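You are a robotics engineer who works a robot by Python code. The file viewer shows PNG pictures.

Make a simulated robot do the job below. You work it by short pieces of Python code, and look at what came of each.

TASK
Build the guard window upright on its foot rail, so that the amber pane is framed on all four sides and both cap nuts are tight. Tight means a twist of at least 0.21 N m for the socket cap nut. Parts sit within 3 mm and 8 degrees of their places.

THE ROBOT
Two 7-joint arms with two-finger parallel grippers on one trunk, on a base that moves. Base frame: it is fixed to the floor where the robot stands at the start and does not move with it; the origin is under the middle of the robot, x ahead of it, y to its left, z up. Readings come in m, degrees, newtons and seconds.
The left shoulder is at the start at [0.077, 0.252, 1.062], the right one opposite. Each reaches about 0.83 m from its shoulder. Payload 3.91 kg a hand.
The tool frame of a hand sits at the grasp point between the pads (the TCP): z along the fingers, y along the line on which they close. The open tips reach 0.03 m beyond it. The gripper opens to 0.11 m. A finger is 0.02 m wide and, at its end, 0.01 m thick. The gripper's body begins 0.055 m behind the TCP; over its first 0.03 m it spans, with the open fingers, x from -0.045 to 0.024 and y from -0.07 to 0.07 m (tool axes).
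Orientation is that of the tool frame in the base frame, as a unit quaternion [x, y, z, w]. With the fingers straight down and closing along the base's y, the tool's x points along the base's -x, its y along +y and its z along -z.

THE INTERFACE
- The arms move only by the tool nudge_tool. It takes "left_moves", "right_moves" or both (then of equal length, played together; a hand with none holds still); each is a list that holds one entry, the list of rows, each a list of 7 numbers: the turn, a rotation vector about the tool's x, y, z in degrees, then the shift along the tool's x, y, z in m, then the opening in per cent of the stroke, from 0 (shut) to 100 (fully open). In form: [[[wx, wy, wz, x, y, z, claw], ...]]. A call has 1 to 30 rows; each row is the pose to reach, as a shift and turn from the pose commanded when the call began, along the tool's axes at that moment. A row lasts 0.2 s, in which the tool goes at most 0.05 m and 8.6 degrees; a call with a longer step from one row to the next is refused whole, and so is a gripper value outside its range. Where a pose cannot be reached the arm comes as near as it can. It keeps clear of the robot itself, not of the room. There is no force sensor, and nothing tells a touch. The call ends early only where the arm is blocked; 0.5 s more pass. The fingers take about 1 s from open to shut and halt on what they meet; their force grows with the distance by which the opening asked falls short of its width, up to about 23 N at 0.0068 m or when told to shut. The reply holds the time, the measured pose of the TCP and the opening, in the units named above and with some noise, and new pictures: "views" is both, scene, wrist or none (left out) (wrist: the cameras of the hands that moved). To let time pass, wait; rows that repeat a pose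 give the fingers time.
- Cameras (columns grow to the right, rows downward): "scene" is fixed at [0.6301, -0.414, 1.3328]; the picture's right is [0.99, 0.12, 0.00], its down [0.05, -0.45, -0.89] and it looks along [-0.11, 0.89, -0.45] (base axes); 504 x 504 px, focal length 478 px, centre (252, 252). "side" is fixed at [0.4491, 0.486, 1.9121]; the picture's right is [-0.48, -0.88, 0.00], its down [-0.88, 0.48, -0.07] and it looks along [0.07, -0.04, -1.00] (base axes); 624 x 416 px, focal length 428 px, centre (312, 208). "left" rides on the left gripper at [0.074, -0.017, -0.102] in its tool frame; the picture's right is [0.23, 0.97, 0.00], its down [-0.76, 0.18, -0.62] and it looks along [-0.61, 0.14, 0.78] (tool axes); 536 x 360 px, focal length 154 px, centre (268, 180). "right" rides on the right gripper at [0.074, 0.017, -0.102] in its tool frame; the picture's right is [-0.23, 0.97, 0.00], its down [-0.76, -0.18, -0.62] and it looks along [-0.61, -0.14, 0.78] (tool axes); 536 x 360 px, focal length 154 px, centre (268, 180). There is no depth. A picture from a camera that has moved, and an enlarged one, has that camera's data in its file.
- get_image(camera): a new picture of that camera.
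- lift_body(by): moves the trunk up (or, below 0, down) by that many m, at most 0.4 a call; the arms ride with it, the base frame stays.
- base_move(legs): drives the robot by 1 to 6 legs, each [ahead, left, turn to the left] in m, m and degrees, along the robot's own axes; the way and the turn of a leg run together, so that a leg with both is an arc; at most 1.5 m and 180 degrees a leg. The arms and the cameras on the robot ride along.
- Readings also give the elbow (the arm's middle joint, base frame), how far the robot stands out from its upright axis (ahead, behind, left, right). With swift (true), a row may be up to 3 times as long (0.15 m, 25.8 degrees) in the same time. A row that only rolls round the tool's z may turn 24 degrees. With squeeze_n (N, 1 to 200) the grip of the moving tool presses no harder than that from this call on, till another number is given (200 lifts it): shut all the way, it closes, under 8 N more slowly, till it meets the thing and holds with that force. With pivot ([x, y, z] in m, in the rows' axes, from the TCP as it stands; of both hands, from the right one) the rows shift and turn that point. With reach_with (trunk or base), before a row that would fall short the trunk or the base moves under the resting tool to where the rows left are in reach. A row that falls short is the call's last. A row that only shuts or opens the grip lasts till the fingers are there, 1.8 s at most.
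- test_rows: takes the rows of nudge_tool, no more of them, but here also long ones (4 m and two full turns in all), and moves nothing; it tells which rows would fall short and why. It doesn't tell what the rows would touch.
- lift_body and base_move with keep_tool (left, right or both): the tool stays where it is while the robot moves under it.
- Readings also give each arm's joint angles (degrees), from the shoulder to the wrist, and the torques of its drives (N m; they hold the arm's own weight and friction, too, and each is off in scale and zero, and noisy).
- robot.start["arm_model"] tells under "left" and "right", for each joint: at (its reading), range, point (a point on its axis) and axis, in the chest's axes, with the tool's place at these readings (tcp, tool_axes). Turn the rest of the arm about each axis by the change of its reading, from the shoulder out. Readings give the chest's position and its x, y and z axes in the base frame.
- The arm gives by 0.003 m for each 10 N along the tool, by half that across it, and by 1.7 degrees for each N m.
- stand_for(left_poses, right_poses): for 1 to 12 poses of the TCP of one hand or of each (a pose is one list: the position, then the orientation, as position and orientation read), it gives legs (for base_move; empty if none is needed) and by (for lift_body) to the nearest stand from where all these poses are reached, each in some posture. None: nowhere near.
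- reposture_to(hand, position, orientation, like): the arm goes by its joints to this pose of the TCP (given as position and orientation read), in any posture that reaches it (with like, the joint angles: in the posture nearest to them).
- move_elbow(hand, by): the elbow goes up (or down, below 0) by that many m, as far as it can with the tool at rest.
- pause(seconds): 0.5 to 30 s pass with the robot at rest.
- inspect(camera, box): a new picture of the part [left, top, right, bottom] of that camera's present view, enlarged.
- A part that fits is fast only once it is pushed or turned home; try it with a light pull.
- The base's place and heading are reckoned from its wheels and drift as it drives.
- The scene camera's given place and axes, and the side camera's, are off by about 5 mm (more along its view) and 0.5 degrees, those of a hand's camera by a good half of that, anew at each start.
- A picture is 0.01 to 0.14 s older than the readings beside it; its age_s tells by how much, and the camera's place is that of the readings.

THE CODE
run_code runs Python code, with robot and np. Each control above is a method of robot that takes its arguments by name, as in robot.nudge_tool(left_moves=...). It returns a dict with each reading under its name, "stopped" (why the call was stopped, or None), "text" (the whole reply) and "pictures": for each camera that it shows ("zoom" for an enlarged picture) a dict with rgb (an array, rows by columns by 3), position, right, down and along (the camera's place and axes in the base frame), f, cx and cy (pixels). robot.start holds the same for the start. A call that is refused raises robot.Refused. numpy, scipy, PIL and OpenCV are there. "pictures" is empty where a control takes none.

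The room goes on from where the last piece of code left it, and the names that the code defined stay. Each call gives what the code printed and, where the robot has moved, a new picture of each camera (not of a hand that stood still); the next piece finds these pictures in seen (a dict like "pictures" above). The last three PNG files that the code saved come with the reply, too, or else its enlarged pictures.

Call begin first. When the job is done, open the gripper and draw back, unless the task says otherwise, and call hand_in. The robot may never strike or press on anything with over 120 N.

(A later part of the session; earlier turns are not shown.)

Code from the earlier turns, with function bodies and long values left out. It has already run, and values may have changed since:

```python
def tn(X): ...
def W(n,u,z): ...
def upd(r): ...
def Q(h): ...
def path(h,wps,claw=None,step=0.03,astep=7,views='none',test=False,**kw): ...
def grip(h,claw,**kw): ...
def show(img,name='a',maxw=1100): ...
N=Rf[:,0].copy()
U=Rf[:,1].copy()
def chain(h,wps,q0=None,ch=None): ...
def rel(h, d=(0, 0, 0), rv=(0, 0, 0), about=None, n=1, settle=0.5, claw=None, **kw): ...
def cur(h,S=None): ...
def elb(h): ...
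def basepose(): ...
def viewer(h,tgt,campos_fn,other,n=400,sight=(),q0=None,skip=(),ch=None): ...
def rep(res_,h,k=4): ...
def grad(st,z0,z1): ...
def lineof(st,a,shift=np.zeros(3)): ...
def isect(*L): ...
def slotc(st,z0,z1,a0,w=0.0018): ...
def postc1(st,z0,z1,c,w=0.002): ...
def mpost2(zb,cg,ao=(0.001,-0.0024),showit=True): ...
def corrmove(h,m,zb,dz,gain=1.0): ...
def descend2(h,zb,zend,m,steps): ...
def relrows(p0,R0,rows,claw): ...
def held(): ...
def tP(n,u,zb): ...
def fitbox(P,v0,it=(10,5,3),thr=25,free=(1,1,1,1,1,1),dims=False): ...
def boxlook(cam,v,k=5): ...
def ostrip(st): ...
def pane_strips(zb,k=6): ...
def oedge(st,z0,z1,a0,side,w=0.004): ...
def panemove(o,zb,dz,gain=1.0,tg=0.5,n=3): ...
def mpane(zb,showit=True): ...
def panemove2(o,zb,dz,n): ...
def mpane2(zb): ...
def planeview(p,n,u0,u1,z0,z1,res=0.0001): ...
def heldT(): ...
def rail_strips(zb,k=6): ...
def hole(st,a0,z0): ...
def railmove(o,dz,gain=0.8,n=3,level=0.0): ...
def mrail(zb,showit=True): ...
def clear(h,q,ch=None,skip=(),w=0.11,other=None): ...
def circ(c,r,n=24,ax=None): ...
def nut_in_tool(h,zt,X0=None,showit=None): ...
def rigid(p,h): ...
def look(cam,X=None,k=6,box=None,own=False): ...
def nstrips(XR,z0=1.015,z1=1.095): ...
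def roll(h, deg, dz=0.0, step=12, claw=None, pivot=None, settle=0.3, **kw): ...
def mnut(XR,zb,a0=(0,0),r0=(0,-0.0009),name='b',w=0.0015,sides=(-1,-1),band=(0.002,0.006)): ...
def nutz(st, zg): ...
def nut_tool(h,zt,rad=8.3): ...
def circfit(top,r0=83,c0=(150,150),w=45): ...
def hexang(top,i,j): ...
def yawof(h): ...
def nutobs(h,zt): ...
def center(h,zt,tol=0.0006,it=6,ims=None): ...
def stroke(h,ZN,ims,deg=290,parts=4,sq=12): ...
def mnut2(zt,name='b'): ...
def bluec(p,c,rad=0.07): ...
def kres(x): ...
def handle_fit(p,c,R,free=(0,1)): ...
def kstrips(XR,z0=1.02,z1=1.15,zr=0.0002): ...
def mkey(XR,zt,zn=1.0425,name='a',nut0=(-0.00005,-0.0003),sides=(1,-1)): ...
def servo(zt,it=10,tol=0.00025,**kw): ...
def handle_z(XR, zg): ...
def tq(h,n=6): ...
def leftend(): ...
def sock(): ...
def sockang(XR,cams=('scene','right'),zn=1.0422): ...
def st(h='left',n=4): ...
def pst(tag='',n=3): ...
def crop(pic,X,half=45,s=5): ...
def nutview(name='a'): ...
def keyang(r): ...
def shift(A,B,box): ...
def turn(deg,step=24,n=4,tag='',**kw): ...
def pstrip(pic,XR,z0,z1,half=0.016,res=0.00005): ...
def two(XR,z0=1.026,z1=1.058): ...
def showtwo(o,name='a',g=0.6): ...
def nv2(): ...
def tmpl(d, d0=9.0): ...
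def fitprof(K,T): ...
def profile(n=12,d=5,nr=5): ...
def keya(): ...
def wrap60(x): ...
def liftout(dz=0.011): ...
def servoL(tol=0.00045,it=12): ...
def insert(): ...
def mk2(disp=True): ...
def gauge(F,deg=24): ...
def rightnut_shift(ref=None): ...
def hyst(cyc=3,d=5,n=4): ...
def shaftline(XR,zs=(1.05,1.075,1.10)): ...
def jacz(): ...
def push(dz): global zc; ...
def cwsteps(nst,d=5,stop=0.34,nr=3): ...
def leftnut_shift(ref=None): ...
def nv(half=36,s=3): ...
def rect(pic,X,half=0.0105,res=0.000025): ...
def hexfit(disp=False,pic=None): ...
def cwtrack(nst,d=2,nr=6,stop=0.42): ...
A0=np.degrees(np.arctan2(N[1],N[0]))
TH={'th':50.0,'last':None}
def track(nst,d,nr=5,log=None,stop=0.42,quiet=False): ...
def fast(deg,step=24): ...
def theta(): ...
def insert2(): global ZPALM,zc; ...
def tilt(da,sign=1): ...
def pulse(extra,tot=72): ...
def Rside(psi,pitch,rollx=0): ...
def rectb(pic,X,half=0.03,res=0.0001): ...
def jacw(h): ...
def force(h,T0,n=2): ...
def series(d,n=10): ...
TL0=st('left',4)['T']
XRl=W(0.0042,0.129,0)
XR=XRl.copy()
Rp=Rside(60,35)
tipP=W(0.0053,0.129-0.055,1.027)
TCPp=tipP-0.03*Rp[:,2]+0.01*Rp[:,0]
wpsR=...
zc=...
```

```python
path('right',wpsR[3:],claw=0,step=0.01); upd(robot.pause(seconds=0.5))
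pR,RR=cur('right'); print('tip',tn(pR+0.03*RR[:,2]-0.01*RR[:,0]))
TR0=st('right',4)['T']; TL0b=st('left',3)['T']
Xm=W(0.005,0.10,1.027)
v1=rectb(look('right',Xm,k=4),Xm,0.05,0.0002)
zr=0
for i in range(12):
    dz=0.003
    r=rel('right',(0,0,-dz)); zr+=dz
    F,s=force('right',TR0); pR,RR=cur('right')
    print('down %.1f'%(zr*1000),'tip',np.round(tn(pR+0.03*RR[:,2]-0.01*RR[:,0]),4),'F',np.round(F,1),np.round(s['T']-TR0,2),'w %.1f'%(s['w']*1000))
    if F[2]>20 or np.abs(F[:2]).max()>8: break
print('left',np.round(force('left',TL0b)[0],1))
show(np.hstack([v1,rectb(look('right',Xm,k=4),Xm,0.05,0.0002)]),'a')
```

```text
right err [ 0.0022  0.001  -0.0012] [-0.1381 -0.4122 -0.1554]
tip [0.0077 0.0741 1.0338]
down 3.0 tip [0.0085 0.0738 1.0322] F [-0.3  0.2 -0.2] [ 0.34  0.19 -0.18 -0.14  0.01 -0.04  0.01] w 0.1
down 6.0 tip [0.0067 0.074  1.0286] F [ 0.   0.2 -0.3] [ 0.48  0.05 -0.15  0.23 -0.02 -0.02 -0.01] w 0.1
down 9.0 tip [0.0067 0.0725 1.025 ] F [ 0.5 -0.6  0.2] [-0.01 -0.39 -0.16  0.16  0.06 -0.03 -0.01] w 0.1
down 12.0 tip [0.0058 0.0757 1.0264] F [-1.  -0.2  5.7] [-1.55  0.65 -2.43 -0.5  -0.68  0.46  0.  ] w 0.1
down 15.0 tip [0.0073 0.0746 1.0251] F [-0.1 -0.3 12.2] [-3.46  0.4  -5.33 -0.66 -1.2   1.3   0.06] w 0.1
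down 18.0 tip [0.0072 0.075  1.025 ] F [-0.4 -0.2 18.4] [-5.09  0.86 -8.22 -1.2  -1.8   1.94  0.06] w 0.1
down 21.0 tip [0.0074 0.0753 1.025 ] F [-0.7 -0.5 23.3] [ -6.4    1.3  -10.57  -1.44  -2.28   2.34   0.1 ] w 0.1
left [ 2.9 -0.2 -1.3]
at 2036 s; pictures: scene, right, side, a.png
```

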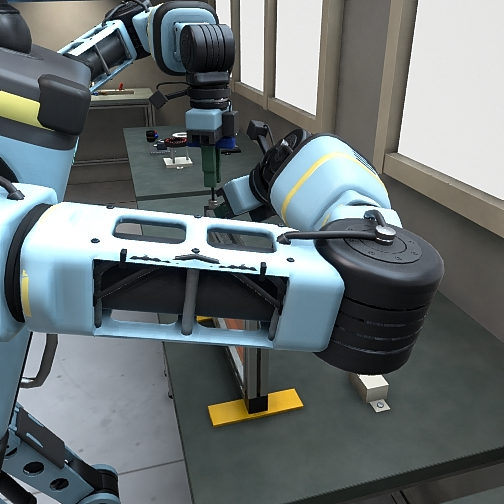

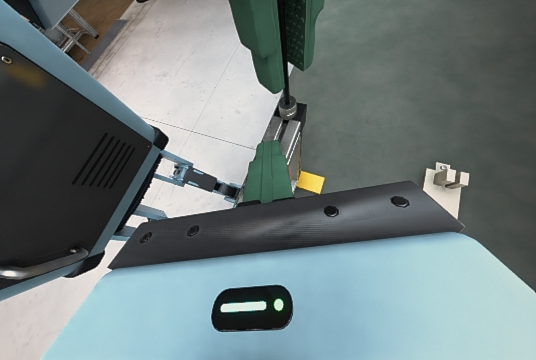

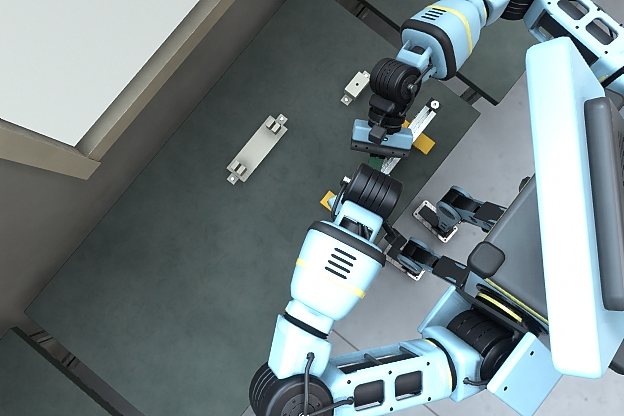

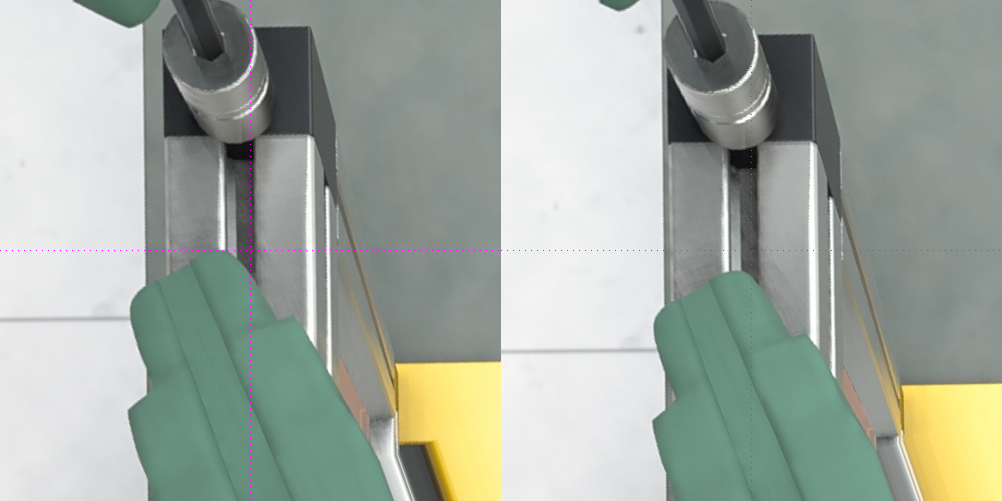

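```python
for i in range(3):
    r=rel('right',(0,0,-0.0025)); zr+=0.0025
    F,s=force('right',TR0); pR,RR=cur('right')
    print('down %.1f'%(zr*1000),'tip',np.round(tn(pR+0.03*RR[:,2]-0.01*RR[:,0]),4),'F',np.round(F,1))
XR=W(0.0035,0.1295,0); Xn=XR+np.array([0,0,1.0422])
h=hexfit(); print(h[:3], (h[0]-A0)%60, keya()); ims=[h[3]]
for dz in (0.006,0.006,0.006):
    r=push(dz)
    if r['stopped']: break
print('left',np.round(force('left',TL0)[0],1),'right',np.round(force('right',TR0)[0],1), yawof('left'))
h=hexfit(); print(h[:3], (h[0]-A0)%60, keya()); ims.append(h[3])
show(np.hstack(ims),'b'); show(rectb(look('right',Xn,k=6),Xn),'a'); show(look('scene',XR+np.array([0,0,1.13]),k=4)['rgb'],'c')
```

```text
down 23.5 tip [0.0065 0.0751 1.0254] F [-1.   0.  29.1]
down 26.0 tip [0.0065 0.0751 1.0254] F [-2.2  1.4 32.8]
down 28.5 tip [0.0066 0.0752 1.0253] F [-2.2  0.9 39.4]
(np.float64(28.66594994575407), np.float64(0.11697808338810617), np.float64(2.7704357888141833)) 6.675976975167153 2.8544903704052444
over 5.9 key  2.9 j7 50.6 w 17.30  t7 0.065  t5 0.38 t6 0.23 t1 8.62 t4 -0.17 z 1.1003
      [0.003  0.129  1.1003] [0.35 0.22] [ 8.62 -3.08  2.6  -0.18  0.38  0.22  0.06]
over 11.9 key  2.9 j7 50.8 w 17.30  t7 0.080  t5 0.32 t6 0.65 t1 3.79 t4 1.85 z 1.1011
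      [0.0019 0.1273 1.1011] [0.61 0.23] [ 3.78 -3.46 -0.66  1.86  0.32  0.64  0.08]
over 17.9 key  2.9 j7 50.8 w 17.30  t7 0.070  t5 0.17 t6 0.86 t1 -1.09 t4 3.67 z 1.1010
      [0.0019 0.1271 1.101 ] [0.76 0.28] [-1.09 -4.08 -4.46  3.67  0.18  0.86  0.07]
left [ 1.   4.4 47.5] right [ 0.6 -0.1 36.8] 152.85229625760942
(np.float64(31.500898435431267), np.float64(0.1136503856593851), np.float64(2.7380227605320284)) 9.510925464844352 2.8522962576094244
at 2049 s; pictures: scene, side, b.png, a.png, c.png
```

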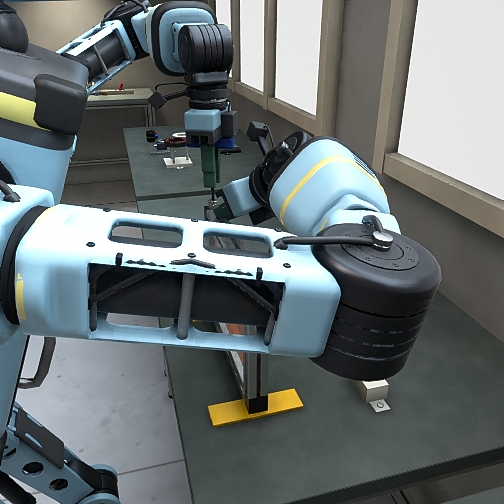

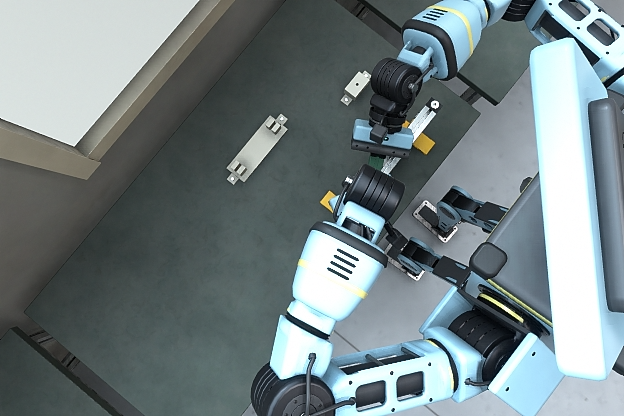

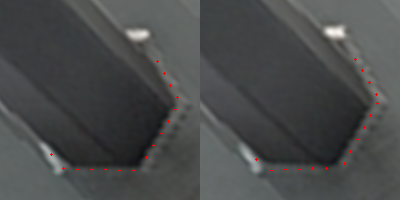

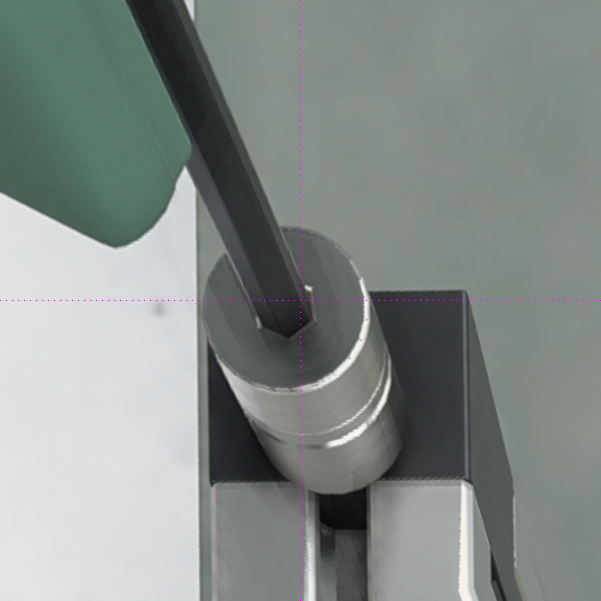

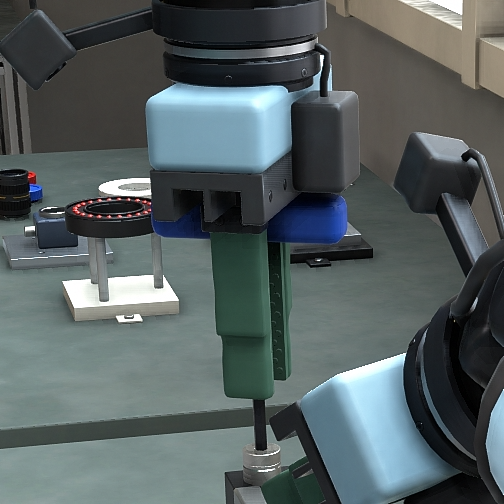

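```python
TH['th']=52.5; TH['last']=29.5
r=upd(robot.nudge_tool(left_moves=[[[0,0,a,0,0,0,0] for a in (14,38,62)]])); print(r['stopped'],r['left_joint torques'][6])
upd(robot.pause(seconds=0.5)); s=pst('',2)
h=hexfit(); adv=(TH['last']-h[0])%60; print('advance',adv,h[1]); TH['th']+=adv; TH['last']=h[0]; h=theta()
print('left',np.round(force('left',TL0)[0],1),'right',np.round(force('right',TR0)[0],1), yawof('left'))
show(h[3],'b'); show(look('scene',XR+np.array([0,0,1.13]),k=4)['rgb'],'c')
```

```text
None -0.32
 key  1.3 j7 -9.7 w 17.30  t7 -0.195  t5 0.12 t6 0.55 t1 -0.79 t4 3.73 z 1.1010
advance 6.295407054305109 0.11193940762135016
theta 58.5 rel 0.3 q 0.111
left [ 1.   3.  46.6] right [-0.2  1.1 36.7] 91.26969275831475
at 2054 s; pictures: scene, left, side, b.png, c.png
```

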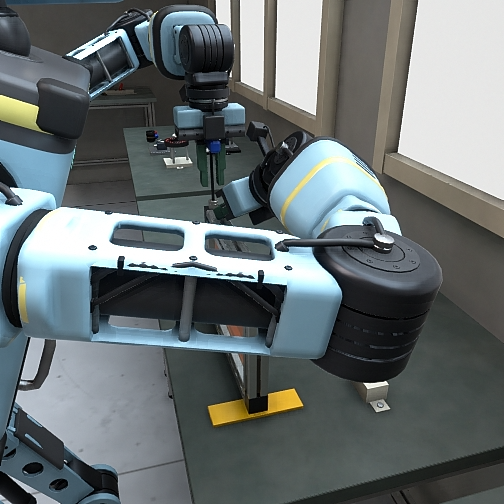

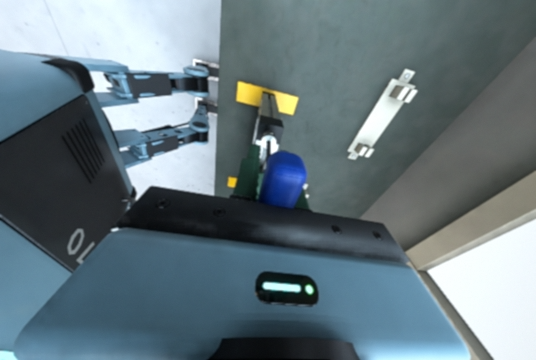

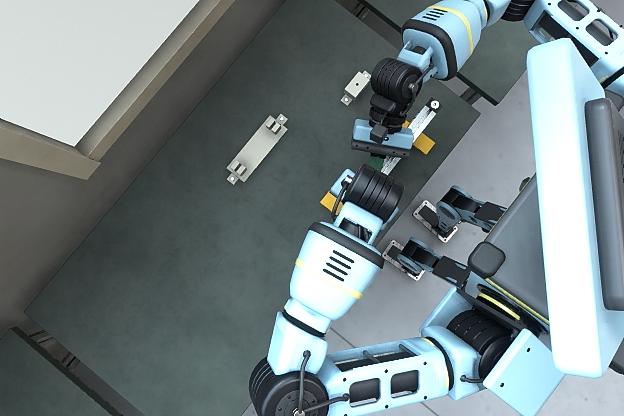

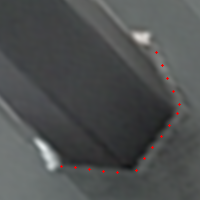

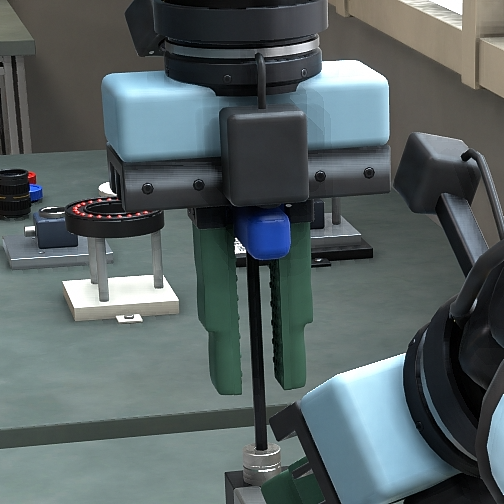

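```python
for dz in (-0.007,-0.007): push(dz)
turn(-71,step=8,n=1); h=theta()
for dz in (0.006,0.005,0.004):
    r=push(dz)
    if r['stopped']: break
print('left',np.round(force('left',TL0)[0],1),'right',np.round(force('right',TR0)[0],1), yawof('left'))
if not r['stopped']:
    r=upd(robot.nudge_tool(left_moves=[[[0,0,a,0,0,0,0] for a in (23,46.5,70)]])); print(r['stopped'],r['left_joint torques'][6])
    upd(robot.pause(seconds=0.5)); s=pst('',2); h=theta(); h=theta()
print('left',np.round(force('left',TL0)[0],1),'right',np.round(force('right',TR0)[0],1), yawof('left'))
show(h[3],'b')
```

```text
over 10.9 key  1.3 j7 -9.6 w 17.30  t7 -0.110  t5 0.39 t6 0.67 t1 3.76 t4 1.71 z 1.1010
      [0.0021 0.1271 1.101 ] [0.54 0.23] [ 3.76 -3.7  -0.55  1.72  0.39  0.67 -0.11]
over 3.9 key  1.1 j7 -9.8 w 17.30  t7 -0.025  t5 0.48 t6 0.06 t1 9.30 t4 -0.79 z 1.1010
      [0.0021 0.1273 1.101 ] [0.12 0.22] [ 9.3  -2.41  3.38 -0.78  0.48  0.06 -0.02]
 imm w 17.3 t  0.07 key 11.8 j7 59.4 w 17.30  t7 0.090  t5 0.67 t6 -0.05 t1 9.60 t4 -0.57 z 1.1011
theta 55.9 rel -7.7 q 0.116
over 9.9 key 11.9 j7 59.3 w 17.30  t7 0.095  t5 0.30 t6 0.06 t1 5.14 t4 1.34 z 1.1011
      [0.0022 0.1275 1.1011] [0.66 0.13] [ 5.14 -3.12 -0.24  1.34  0.3   0.06  0.1 ]
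over 14.9 key 11.9 j7 59.5 w 17.30  t7 0.075  t5 0.25 t6 0.48 t1 0.12 t4 3.21 z 1.1011
      [0.002  0.1272 1.1011] [0.7  0.23] [ 0.12 -3.58 -3.66  3.2   0.25  0.48  0.08]
over 18.9 key 11.9 j7 59.5 w 17.30  t7 0.110  t5 0.13 t6 0.68 t1 -1.90 t4 3.99 z 1.1010
      [0.002  0.1271 1.101 ] [0.8 0.2] [-1.9  -4.14 -5.19  3.99  0.13  0.68  0.11]
left [ 0.8  3.4 49.6] right [ 0.   1.5 36.9] 161.90928437362933
STOPPED: stopped in row 2 (left hand): the arm was blocked; the commanded pose is now the measured one
stopped in row 2 (left hand): the arm was blocked; the commanded pose is now the measured one 0.05
 key 59.1 j7 46.8 w 17.30  t7 -0.005  t5 -0.84 t6 0.11 t1 13.57 t4 -4.47 z 1.0993
theta 53.8 rel 7.1 q 0.108
theta 53.4 rel 7.5 q 0.109
left [-3.8  0.3  2.6] right [ 0.1 -0.2  4.5] 149.06637833610034
at 2072 s; pictures: scene, left, side, b.png
```

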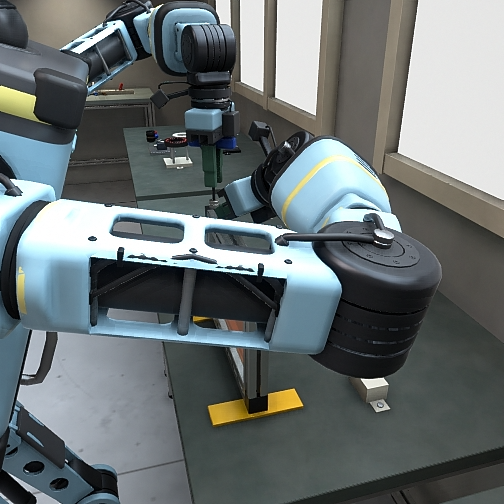

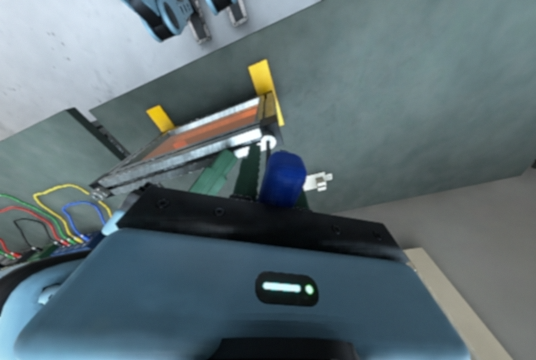

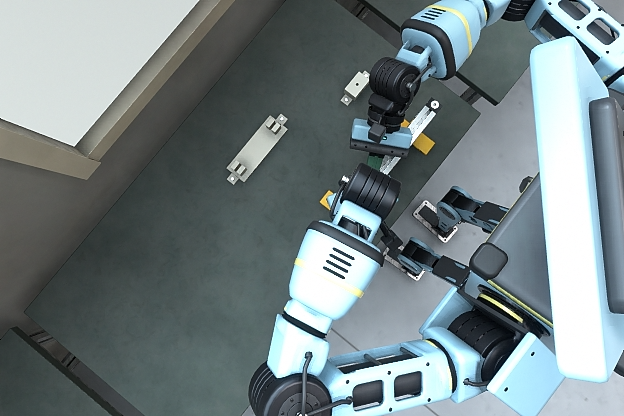

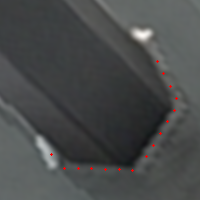

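```python
upd(robot.pause(seconds=0.5))
pR,RR=cur('right'); print('tip',np.round(tn(pR+0.03*RR[:,2]-0.01*RR[:,0]),4)); p,R=cur('left'); print(tn(p),np.degrees([R[:,2]@N,R[:,2]@U]))
# lift the right tip and set it closer to the nut, at a flatter pitch
rel('right',(0,0,0.012),n=2)
Rp=Rside(60,26); tipP=W(0.0045,0.129-0.033,1.027); TCPp=tipP-0.03*Rp[:,2]+0.01*Rp[:,0]
pR,RR=cur('right'); tip0=pR+0.03*RR[:,2]-0.01*RR[:,0]
wps2=[(tip0-0.03*Rp[:,2]+0.01*Rp[:,0],Rp),(TCPp+np.array([0,0,0.008]),Rp)]
chain('right',wps2); print(path('right',wps2,test=True))
path('right',wps2[:1],claw=0,astep=3); upd(robot.pause(seconds=0.5))
show(look('scene',XR+np.array([0,0,1.09]),k=4)['rgb'],'c'); show(look('side',W(0.02,0.04,1.06),k=4)['rgb'],'b')
```

```text
tip [0.0094 0.0763 1.0262]
[0.0053 0.1284 1.099 ] [0.2562 0.0005]
[ 95.  19. -80. 100. -55.  51. -56.] minmargin 42 err 0.0000 elb [ 0.02 -0.39  1.11] wr [ 0.11 -0.09  1.14]
[ 96.  17. -81.  98. -56.  50. -55.] minmargin 40 err 0.0000 elb [ 0.03 -0.37  1.11] wr [ 0.1  -0.07  1.14]
every row is in reach
at 2076 s; pictures: scene, right, side, c.png, b.png
```

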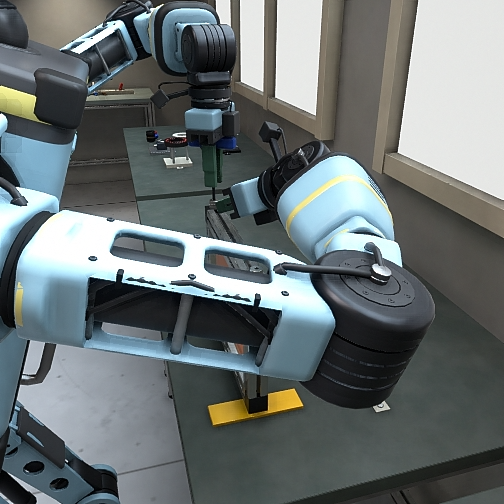

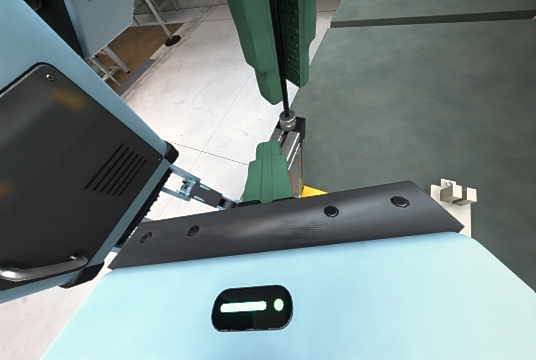

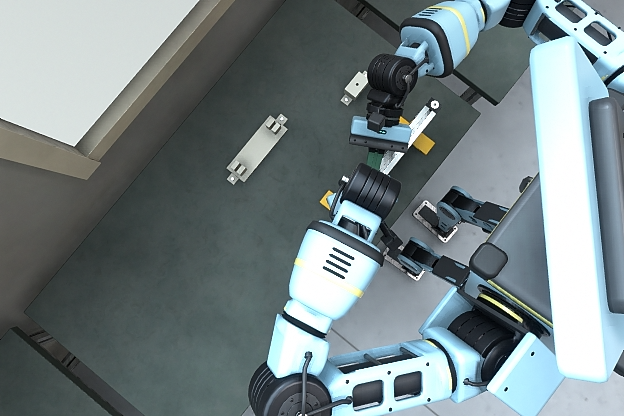

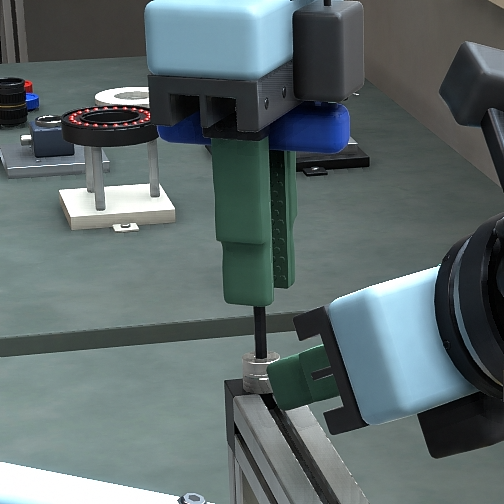

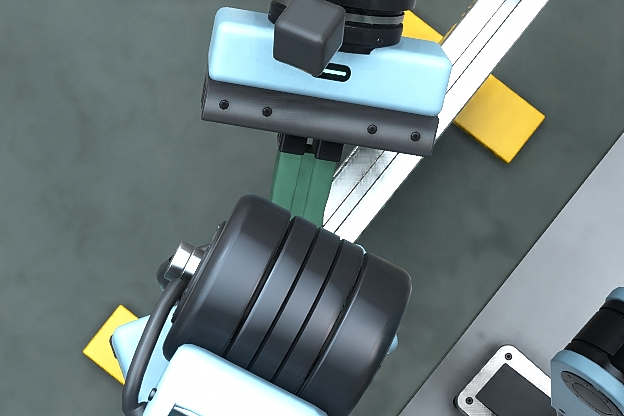

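```python
r=upd(robot.move_elbow(hand='right',by=0.04)); print(elb('right'),Q('right'))
path('right',wps2[1:],claw=0,step=0.008); upd(robot.pause(seconds=0.5))
def rtip():
    pR,RR=cur('right'); return np.round(tn(pR+0.03*RR[:,2]-0.01*RR[:,0]),4)
print(rtip(),elb('right'))
TR0=st('right',4)['T']
Xm=W(0.005,0.11,1.027)
v1=rectb(look('right',Xm,k=4),Xm,0.05,0.0002)
zr=0
for i in range(12):
    dz=0.003
    r=rel('right',(0,0,-dz)); zr+=dz
    F,s=force('right',TR0)
    print('down %.1f'%(zr*1000),'tip',rtip(),'F',np.round(F,1),'w %.1f'%(s['w']*1000))
    if F[2]>35 or np.abs(F[:2]).max()>8: break
print('left',np.round(force('left',TL0)[0],1))
show(np.hstack([v1,rectb(look('right',Xm,k=4),Xm,0.05,0.0002)]),'a'); show(look('scene',XR+np.array([0,0,1.09]),k=4)['rgb'],'c')
```

```text
[ 0.0299 -0.3895  1.1542] [103.8  20.  -90.8  99.9 -43.   44.5 -63.5]
[0.0037 0.0951 1.035 ] [ 0.0319 -0.3697  1.1592]
down 3.0 tip [0.0049 0.0954 1.0317] F [ 0.6  0.4 -0.3] w 0.1
down 6.0 tip [0.0035 0.0933 1.0292] F [ 0.4 -0.   0. ] w 0.1
down 9.0 tip [0.0032 0.0935 1.0262] F [ 0.5 -0.8  1.1] w 0.1
down 12.0 tip [0.005  0.094  1.0254] F [ 0.8 -0.   6.5] w 0.1
down 15.0 tip [0.0048 0.0941 1.0252] F [ 0.8 -0.4 13.3] w 0.1
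down 18.0 tip [0.0048 0.0944 1.0252] F [ 0.2 -0.6 19.8] w 0.1
down 21.0 tip [0.0042 0.0966 1.025 ] F [-0.1 -0.8 25.5] w 0.1
down 24.0 tip [0.0043 0.0965 1.025 ] F [-0.2  0.8 31.8] w 0.1
down 27.0 tip [0.0043 0.0966 1.0249] F [-0.7  1.2 38.2] w 0.1
left [1.  1.3 1.8]
at 2099 s; pictures: scene, right, side, a.png, c.png
```

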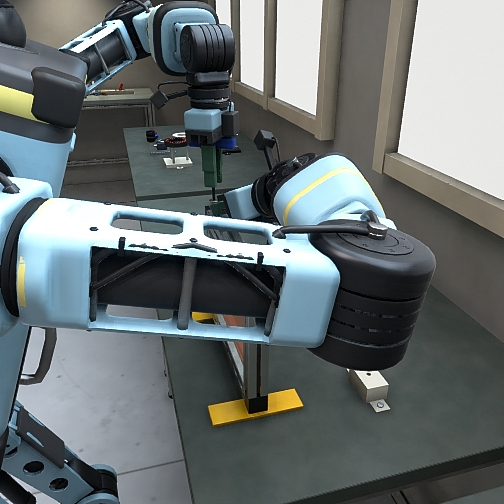

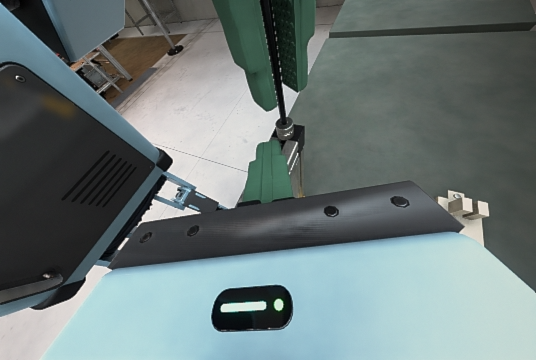

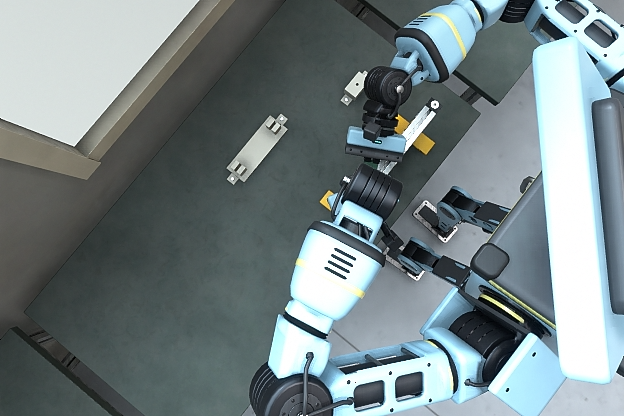

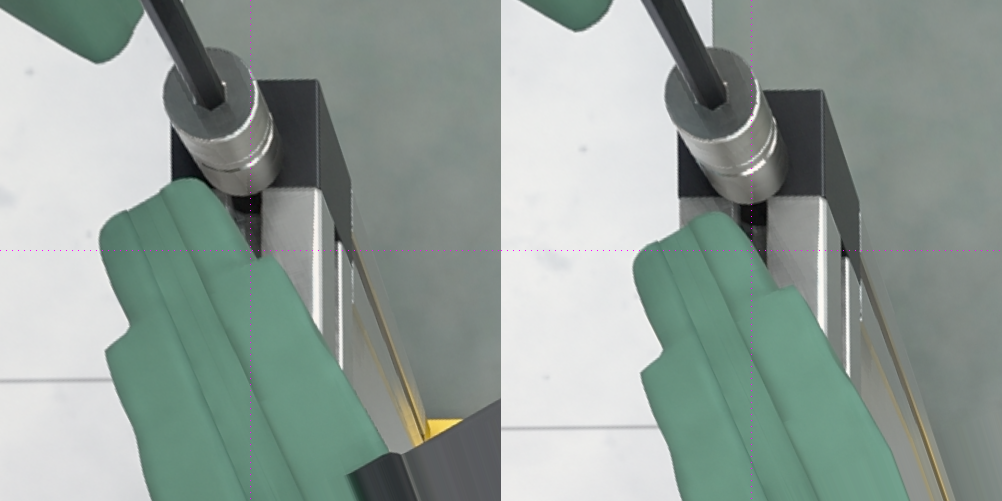

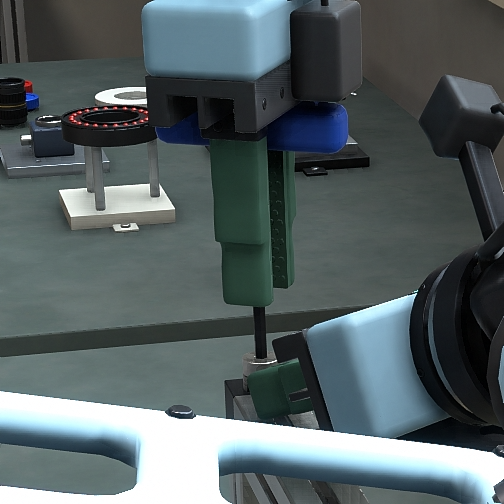

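```python
zc=1.0995; ZPALM=1.1003
for dz in (0.006,0.005,0.005):
    r=push(dz)
    if r['stopped']: break
print('left',np.round(force('left',TL0)[0],1),'right',np.round(force('right',TR0)[0],1), yawof('left'))
h=theta(); ims=[h[3]]
if not r['stopped']:
    for k in range(8):
        series(4,4); h=theta(); ims.append(h[3])
show(np.hstack(ims),'a',maxw=1800)
```

```text
over 6.8 key 59.1 j7 47.0 w 17.30  t7 0.010  t5 -0.17 t6 1.01 t1 8.73 t4 -1.27 z 1.1001
      [0.0047 0.128  1.1001] [0.72 0.41] [ 8.73 -3.33  3.26 -1.27 -0.18  1.01  0.01]
over 11.8 key 59.2 j7 47.2 w 17.30  t7 0.035  t5 -0.02 t6 0.86 t1 4.05 t4 1.03 z 1.1001
      [0.0044 0.1279 1.1001] [0.97 0.16] [ 4.06 -3.65 -0.7   1.03 -0.02  0.86  0.04]
over 16.8 key 59.2 j7 47.3 w 17.30  t7 0.020  t5 -0.06 t6 1.18 t1 0.97 t4 2.34 z 1.1001
      [0.0042 0.1278 1.1001] [1.02 0.26] [ 0.97 -4.05 -2.93  2.34 -0.06  1.18  0.02]
left [-1.2  5.7 41.5] right [ 1.7  1.7 36.3] 149.1760070300889
theta 55.2 rel 5.7 q 0.114
step 4 [0.22 0.23 0.16 0.19 0.16] None
theta 59.2 rel 5.3 q 0.113
step 4 [0.29 0.24 0.28 0.23 0.24] None
theta 58.8 rel 9.5 q 0.113
step 4 [0.27 0.27 0.28 0.28 0.23] None
theta 61.6 rel 11.0 q 0.111
step 4 [0.34 0.28 0.3  0.25 0.23] None
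theta 73.1 rel 3.4 q 0.065
step 4 [0.29 0.28 0.25 0.22 0.27] None
theta 60.1 rel 20.5 q 0.108
step 4 [0.26 0.25 0.18 0.24 0.18] None
theta 60.5 rel 23.7 q 0.103
step 4 [0.25 0.19 0.2  0.17 0.16] None
theta 87.1 rel 1.6 q 0.058
step 4 [0.17 0.16 0.16 0.16 0.18] None
theta 115.1 rel -22.4 q 0.110
at 2127 s; pictures: scene, left, side, a.png
```

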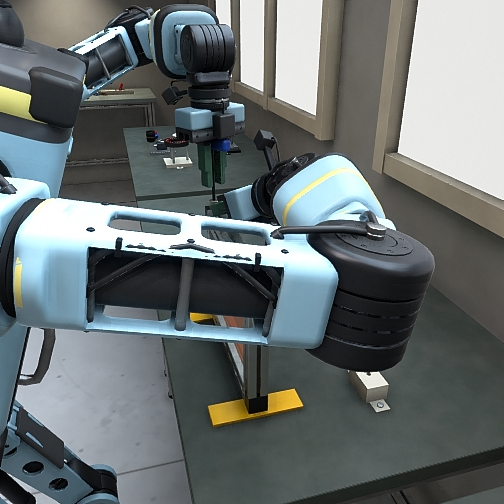

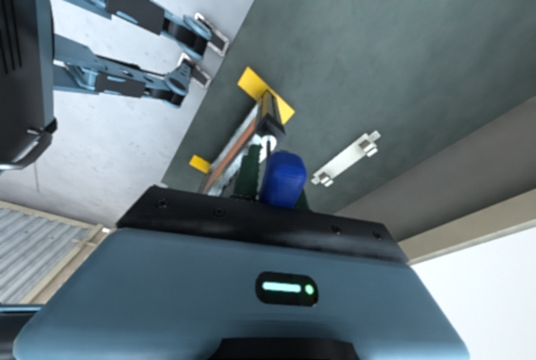

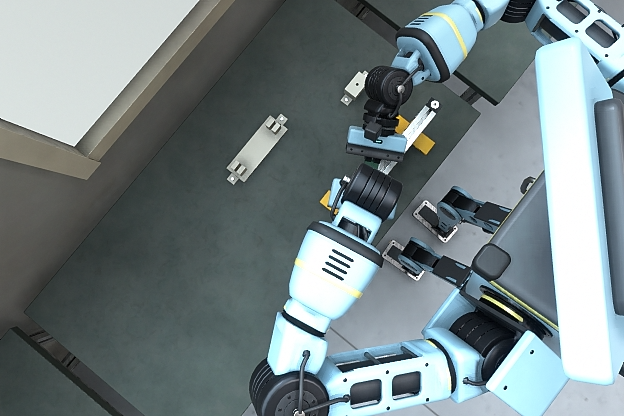

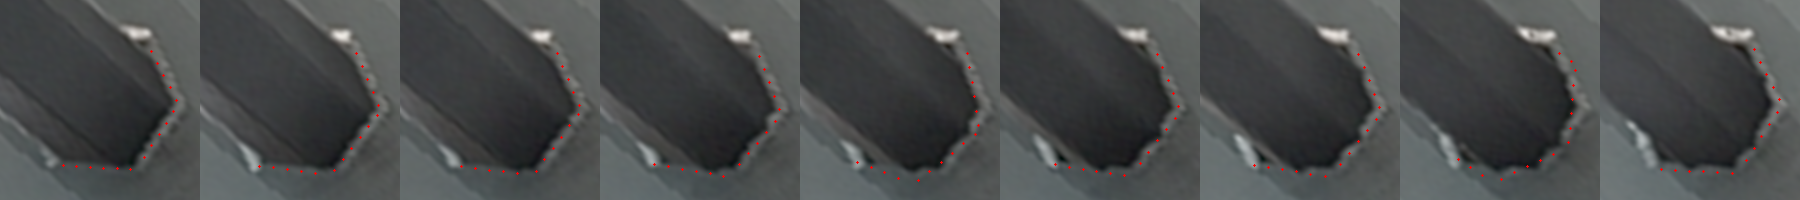

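```python
pic=look('right',Xn,k=6); print('right cam',np.round(tn(np.array(pic['position'])),3))
h=hexfit(); print((h[0]-A0)%60,h[1],keya()); TH['last']=h[0]; TH['th']=60-wrap60((h[0]-A0)%60)
print(TH,'left',np.round(force('left',TL0)[0],1),'right',np.round(force('right',TR0)[0],1), yawof('left'))
r=upd(robot.nudge_tool(left_moves=[[[0,0,a,0,0,0,0] for a in (24,48,72,82)]])); print(r['stopped'],r['left_joint torques'][6])
upd(robot.pause(seconds=0.5)); s=pst('',2); h=theta(); print((h[0]-A0)%60)
print('left',np.round(force('left',TL0)[0],1),'right',np.round(force('right',TR0)[0],1), yawof('left'))
show(h[3],'b'); show(look('scene',XR+np.array([0,0,1.12]),k=4)['rgb'],'c')
```

```text
right cam [0.055 0.026 1.149]
4.998021809433656 0.11043769623646173 27.302741979794376
{'th': np.float64(55.00197819056635), 'last': np.float64(26.98799478002057)} left [-2.8  4.6 39.9] right [ 2.1  0.8 35.9] 117.30274197979438
None -0.23
 key  5.5 j7 -64.0 w 17.30  t7 -0.145  t5 -0.64 t6 0.66 t1 1.94 t4 1.25 z 1.1003
theta 55.0 rel -0.5 q 0.111
5.032738436072247
left [-2.8  2.9 40.1] right [ 2.3  0.6 36.5] 35.50125416335027
at 2134 s; pictures: scene, left, side, b.png, c.png
```

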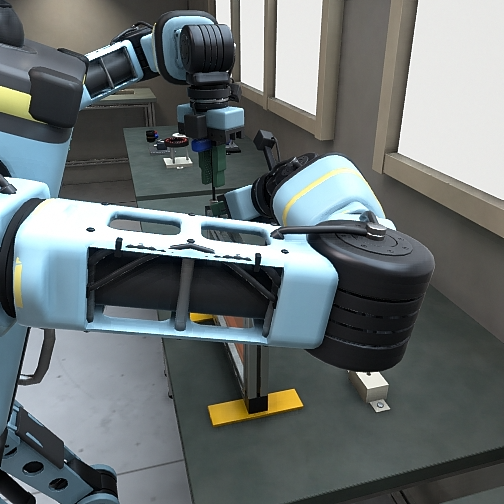

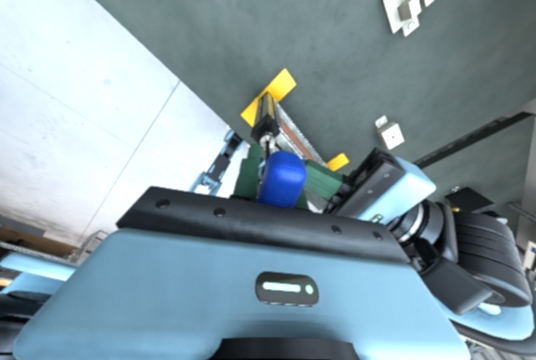

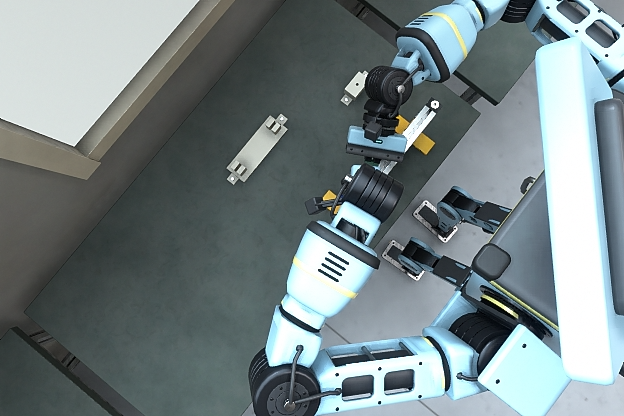

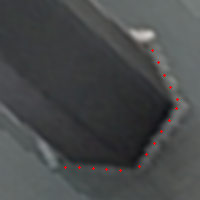

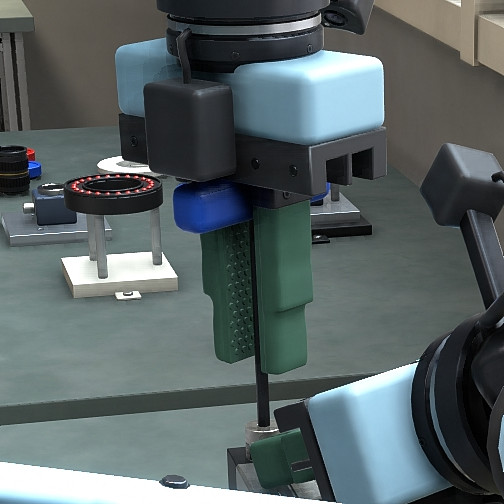

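```python
ims=[]
for k in range(6):
    series(-4,3); h=hexfit(); ims.append(h[3]); a=(h[0]-A0)%60; print('   socket %.1f q %.3f key %.1f'%(a,h[1],keya()))
    if h[1]>0.09 and wrap60(a-5)>7: break
show(np.hstack(ims),'a',maxw=1800)
```

```text
step -4 [-0.28 -0.23 -0.2  -0.19] None
   socket 2.9 q 0.109 key 8.9
step -4 [-0.24 -0.25 -0.23 -0.16] None
   socket 3.2 q 0.114 key 12.9
step -4 [-0.31 -0.24 -0.21 -0.13] None
   socket 7.7 q 0.115 key 16.8
step -4 [-0.34 -0.24 -0.19 -0.16] None
   socket 8.3 q 0.114 key 20.6
step -4 [-0.21 -0.26 -0.27 -0.21] None
   socket 9.0 q 0.111 key 24.9
step -4 [-0.22 -0.2  -0.23 -0.28] None
   socket 8.0 q 0.113 key 28.8
at 2146 s; pictures: scene, left, side, a.png
```

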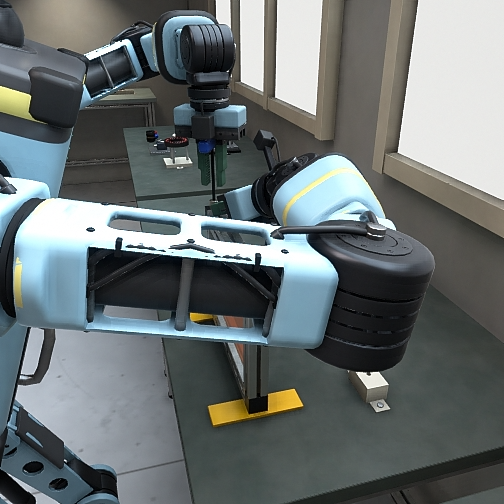

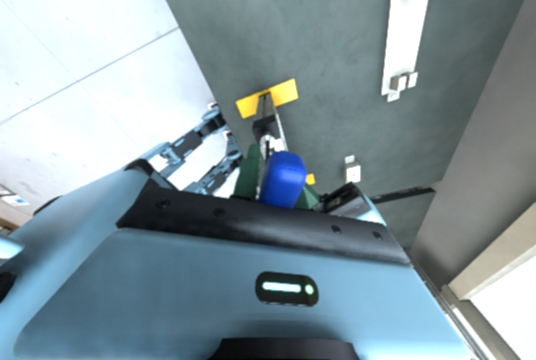

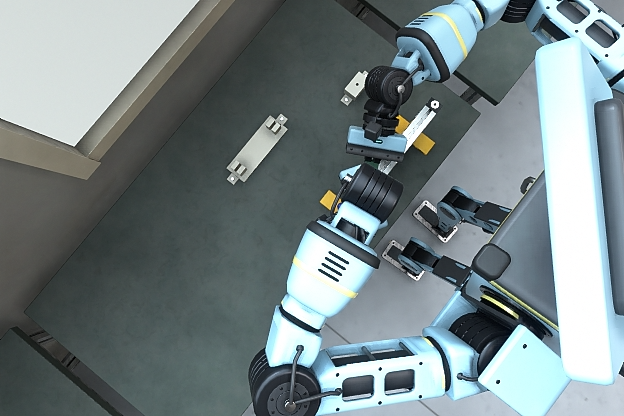

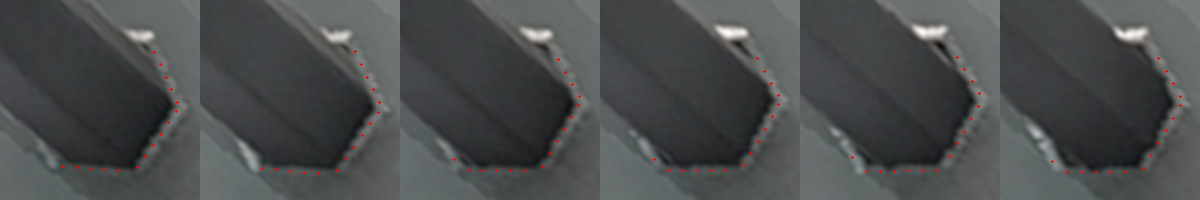

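```python
r=push(0.0015)
r=upd(robot.nudge_tool(left_moves=[[[0,0,a,0,0,0,0] for a in (24,48,72,83)]])); print(r['stopped'],r['left_joint torques'][6])
upd(robot.pause(seconds=0.5)); s=pst('',3); h=hexfit(); print('socket %.1f q %.3f key %.1f'%((h[0]-A0)%60,h[1],keya()))
ims=[h[3]]
if not r['stopped']:
    for k in range(4):
        series(4,3); h=hexfit(); ims.append(h[3]); print('   socket %.1f q %.3f key %.1f'%((h[0]-A0)%60,h[1],keya()))
print('left',np.round(force('left',TL0)[0],1),'right',np.round(force('right',TR0)[0],1), yawof('left'))
show(np.hstack(ims),'a',maxw=1800)
```

```text
over 18.3 key 28.9 j7 -40.7 w 17.30  t7 0.235  t5 -0.36 t6 0.72 t1 0.89 t4 1.71 z 1.0990
      [0.0047 0.1266 1.099 ] [0.94 0.07] [ 0.89 -2.51 -3.59  1.72 -0.36  0.72  0.24]
None -0.16
 key  6.8 j7 -123.1 w 17.30  t7 -0.153  t5 -0.77 t6 1.08 t1 0.09 t4 1.91 z 1.0990
socket 3.3 q 0.111 key 6.8
step 4 [0.26 0.19 0.21 0.17] None
   socket 5.1 q 0.115 key 2.6
step 4 [0.26 0.26 0.28 0.26] None
   socket 5.7 q 0.109 key 58.6
step 4 [0.12 0.18 0.15 0.14] None
   socket 0.9 q 0.107 key 54.5
step 4 [0.31 0.29 0.24 0.23] None
   socket 59.5 q 0.107 key 50.5
left [-3.8  4.2 44.7] right [ 2.9  0.5 36.9] -39.48079655770533
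at 2161 s; pictures: scene, left, side, a.png
```

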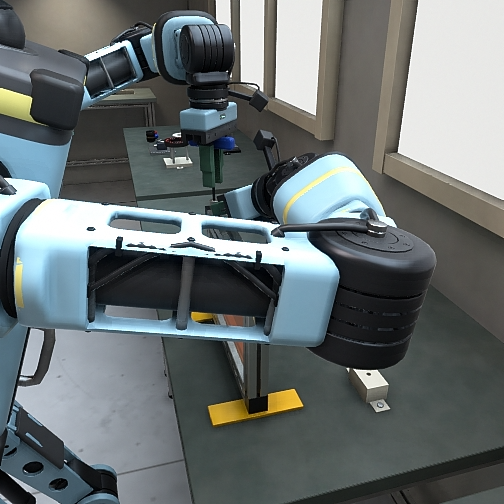

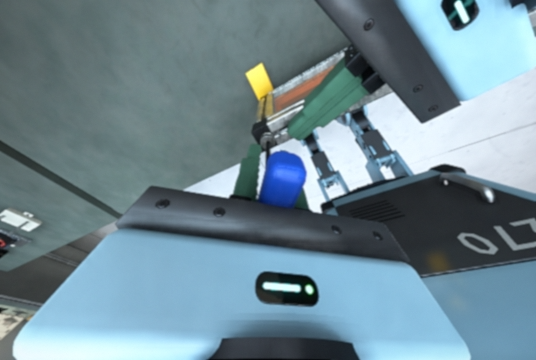

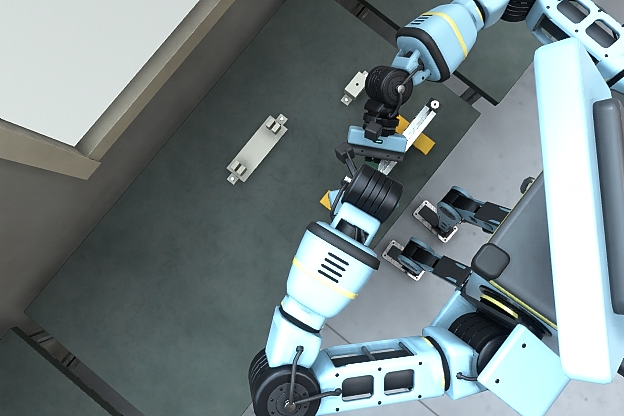

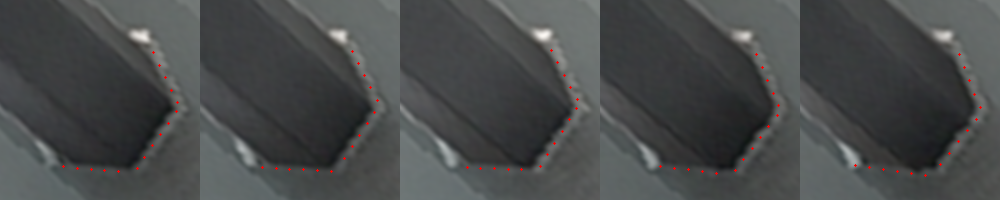

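```python
for dz in (-0.007,-0.007): push(dz)
turn(-120,step=10,n=1); h=hexfit(); print('socket %.1f q %.3f key %.1f'%((h[0]-A0)%60,h[1],keya()))
for i in range(4):
    rel('right',(0,0,0.006),n=2); print(np.round(force('right',TR0,1)[0],1),rtip())
turn(-22,step=8,n=1)
for dz in (0.006,0.005,0.003):
    r=push(dz)
    if r['stopped']: break
print('left',np.round(force('left',TL0)[0],1), yawof('left'))
h=hexfit(); print('socket %.1f q %.3f key %.1f'%((h[0]-A0)%60,h[1],keya())); ims=[h[3]]
if not r['stopped']:
    r=upd(robot.nudge_tool(left_moves=[[[0,0,a,0,0,0,0] for a in (22,46,70)]])); print(r['stopped'],r['left_joint torques'][6])
    upd(robot.pause(seconds=0.5)); s=pst('',3); h=hexfit(); print('socket %.1f q %.3f key %.1f'%((h[0]-A0)%60,h[1],keya())); ims.append(h[3])
show(np.hstack(ims),'a')
```

```text
over 11.3 key 50.4 j7 -139.2 w 17.30  t7 -0.140  t5 -0.64 t6 0.59 t1 6.28 t4 -0.49 z 1.1001
      [0.0033 0.1272 1.1001] [0.59 0.32] [ 6.28 -1.98  1.18 -0.5  -0.64  0.6  -0.14]
over 4.3 key 50.2 j7 -139.2 w 17.30  t7 -0.090  t5 -0.38 t6 0.55 t1 11.20 t4 -1.93 z 1.1001
      [0.0035 0.1273 1.1001] [0.37 0.18] [11.2  -2.28  4.8  -1.92 -0.38  0.55 -0.09]
 imm w 17.3 t  0.04 key 50.2 j7 -19.7 w 17.30  t7 0.080  t5 0.07 t6 0.29 t1 10.52 t4 -1.17 z 1.0996
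socket 2.8 q 0.114 key 50.2
[ 0.5 -0.4 25.8] [0.0032 0.0961 1.0261]
[ 2.1 -1.8 13.2] [0.0029 0.0957 1.0262]
[0.5 0.8 3.4] [0.0031 0.096  1.026 ]
[-0.2 -0.2  0.3] [0.0036 0.0955 1.0305]
 imm w 17.3 t  0.13 key 12.1 j7 2.0 w 17.30  t7 0.070  t5 -0.29 t6 -0.05 t1 9.85 t4 -1.36 z 1.0996
over 10.3 key 12.1 j7 2.1 w 17.30  t7 0.130  t5 -0.22 t6 0.34 t1 5.30 t4 0.66 z 1.0996
      [0.0052 0.1281 1.0996] [ 0.81 -0.07] [ 5.3  -2.38 -0.16  0.66 -0.22  0.34  0.13]
over 15.3 key 12.1 j7 2.0 w 17.30  t7 0.120  t5 -0.58 t6 0.92 t1 1.52 t4 1.66 z 1.0996
      [0.0052 0.1279 1.0996] [0.82 0.09] [ 1.52 -2.86 -3.1   1.66 -0.58  0.92  0.12]
over 18.3 key 12.1 j7 2.1 w 17.30  t7 0.095  t5 -0.60 t6 1.06 t1 0.20 t4 1.90 z 1.0996
      [0.0053 0.1279 1.0996] [0.82 0.09] [ 0.2  -3.12 -4.37  1.9  -0.6   1.06  0.1 ]
left [-3.   4.1 45.2] 102.06339388086602
socket 6.1 q 0.114 key 12.1
None -0.27
 key  2.7 j7 -66.3 w 17.30  t7 -0.207  t5 -0.97 t6 0.51 t1 -0.29 t4 1.63 z 1.1007
socket 1.0 q 0.105 key 2.7
at 2188 s; pictures: scene, right, left, side, a.png
```

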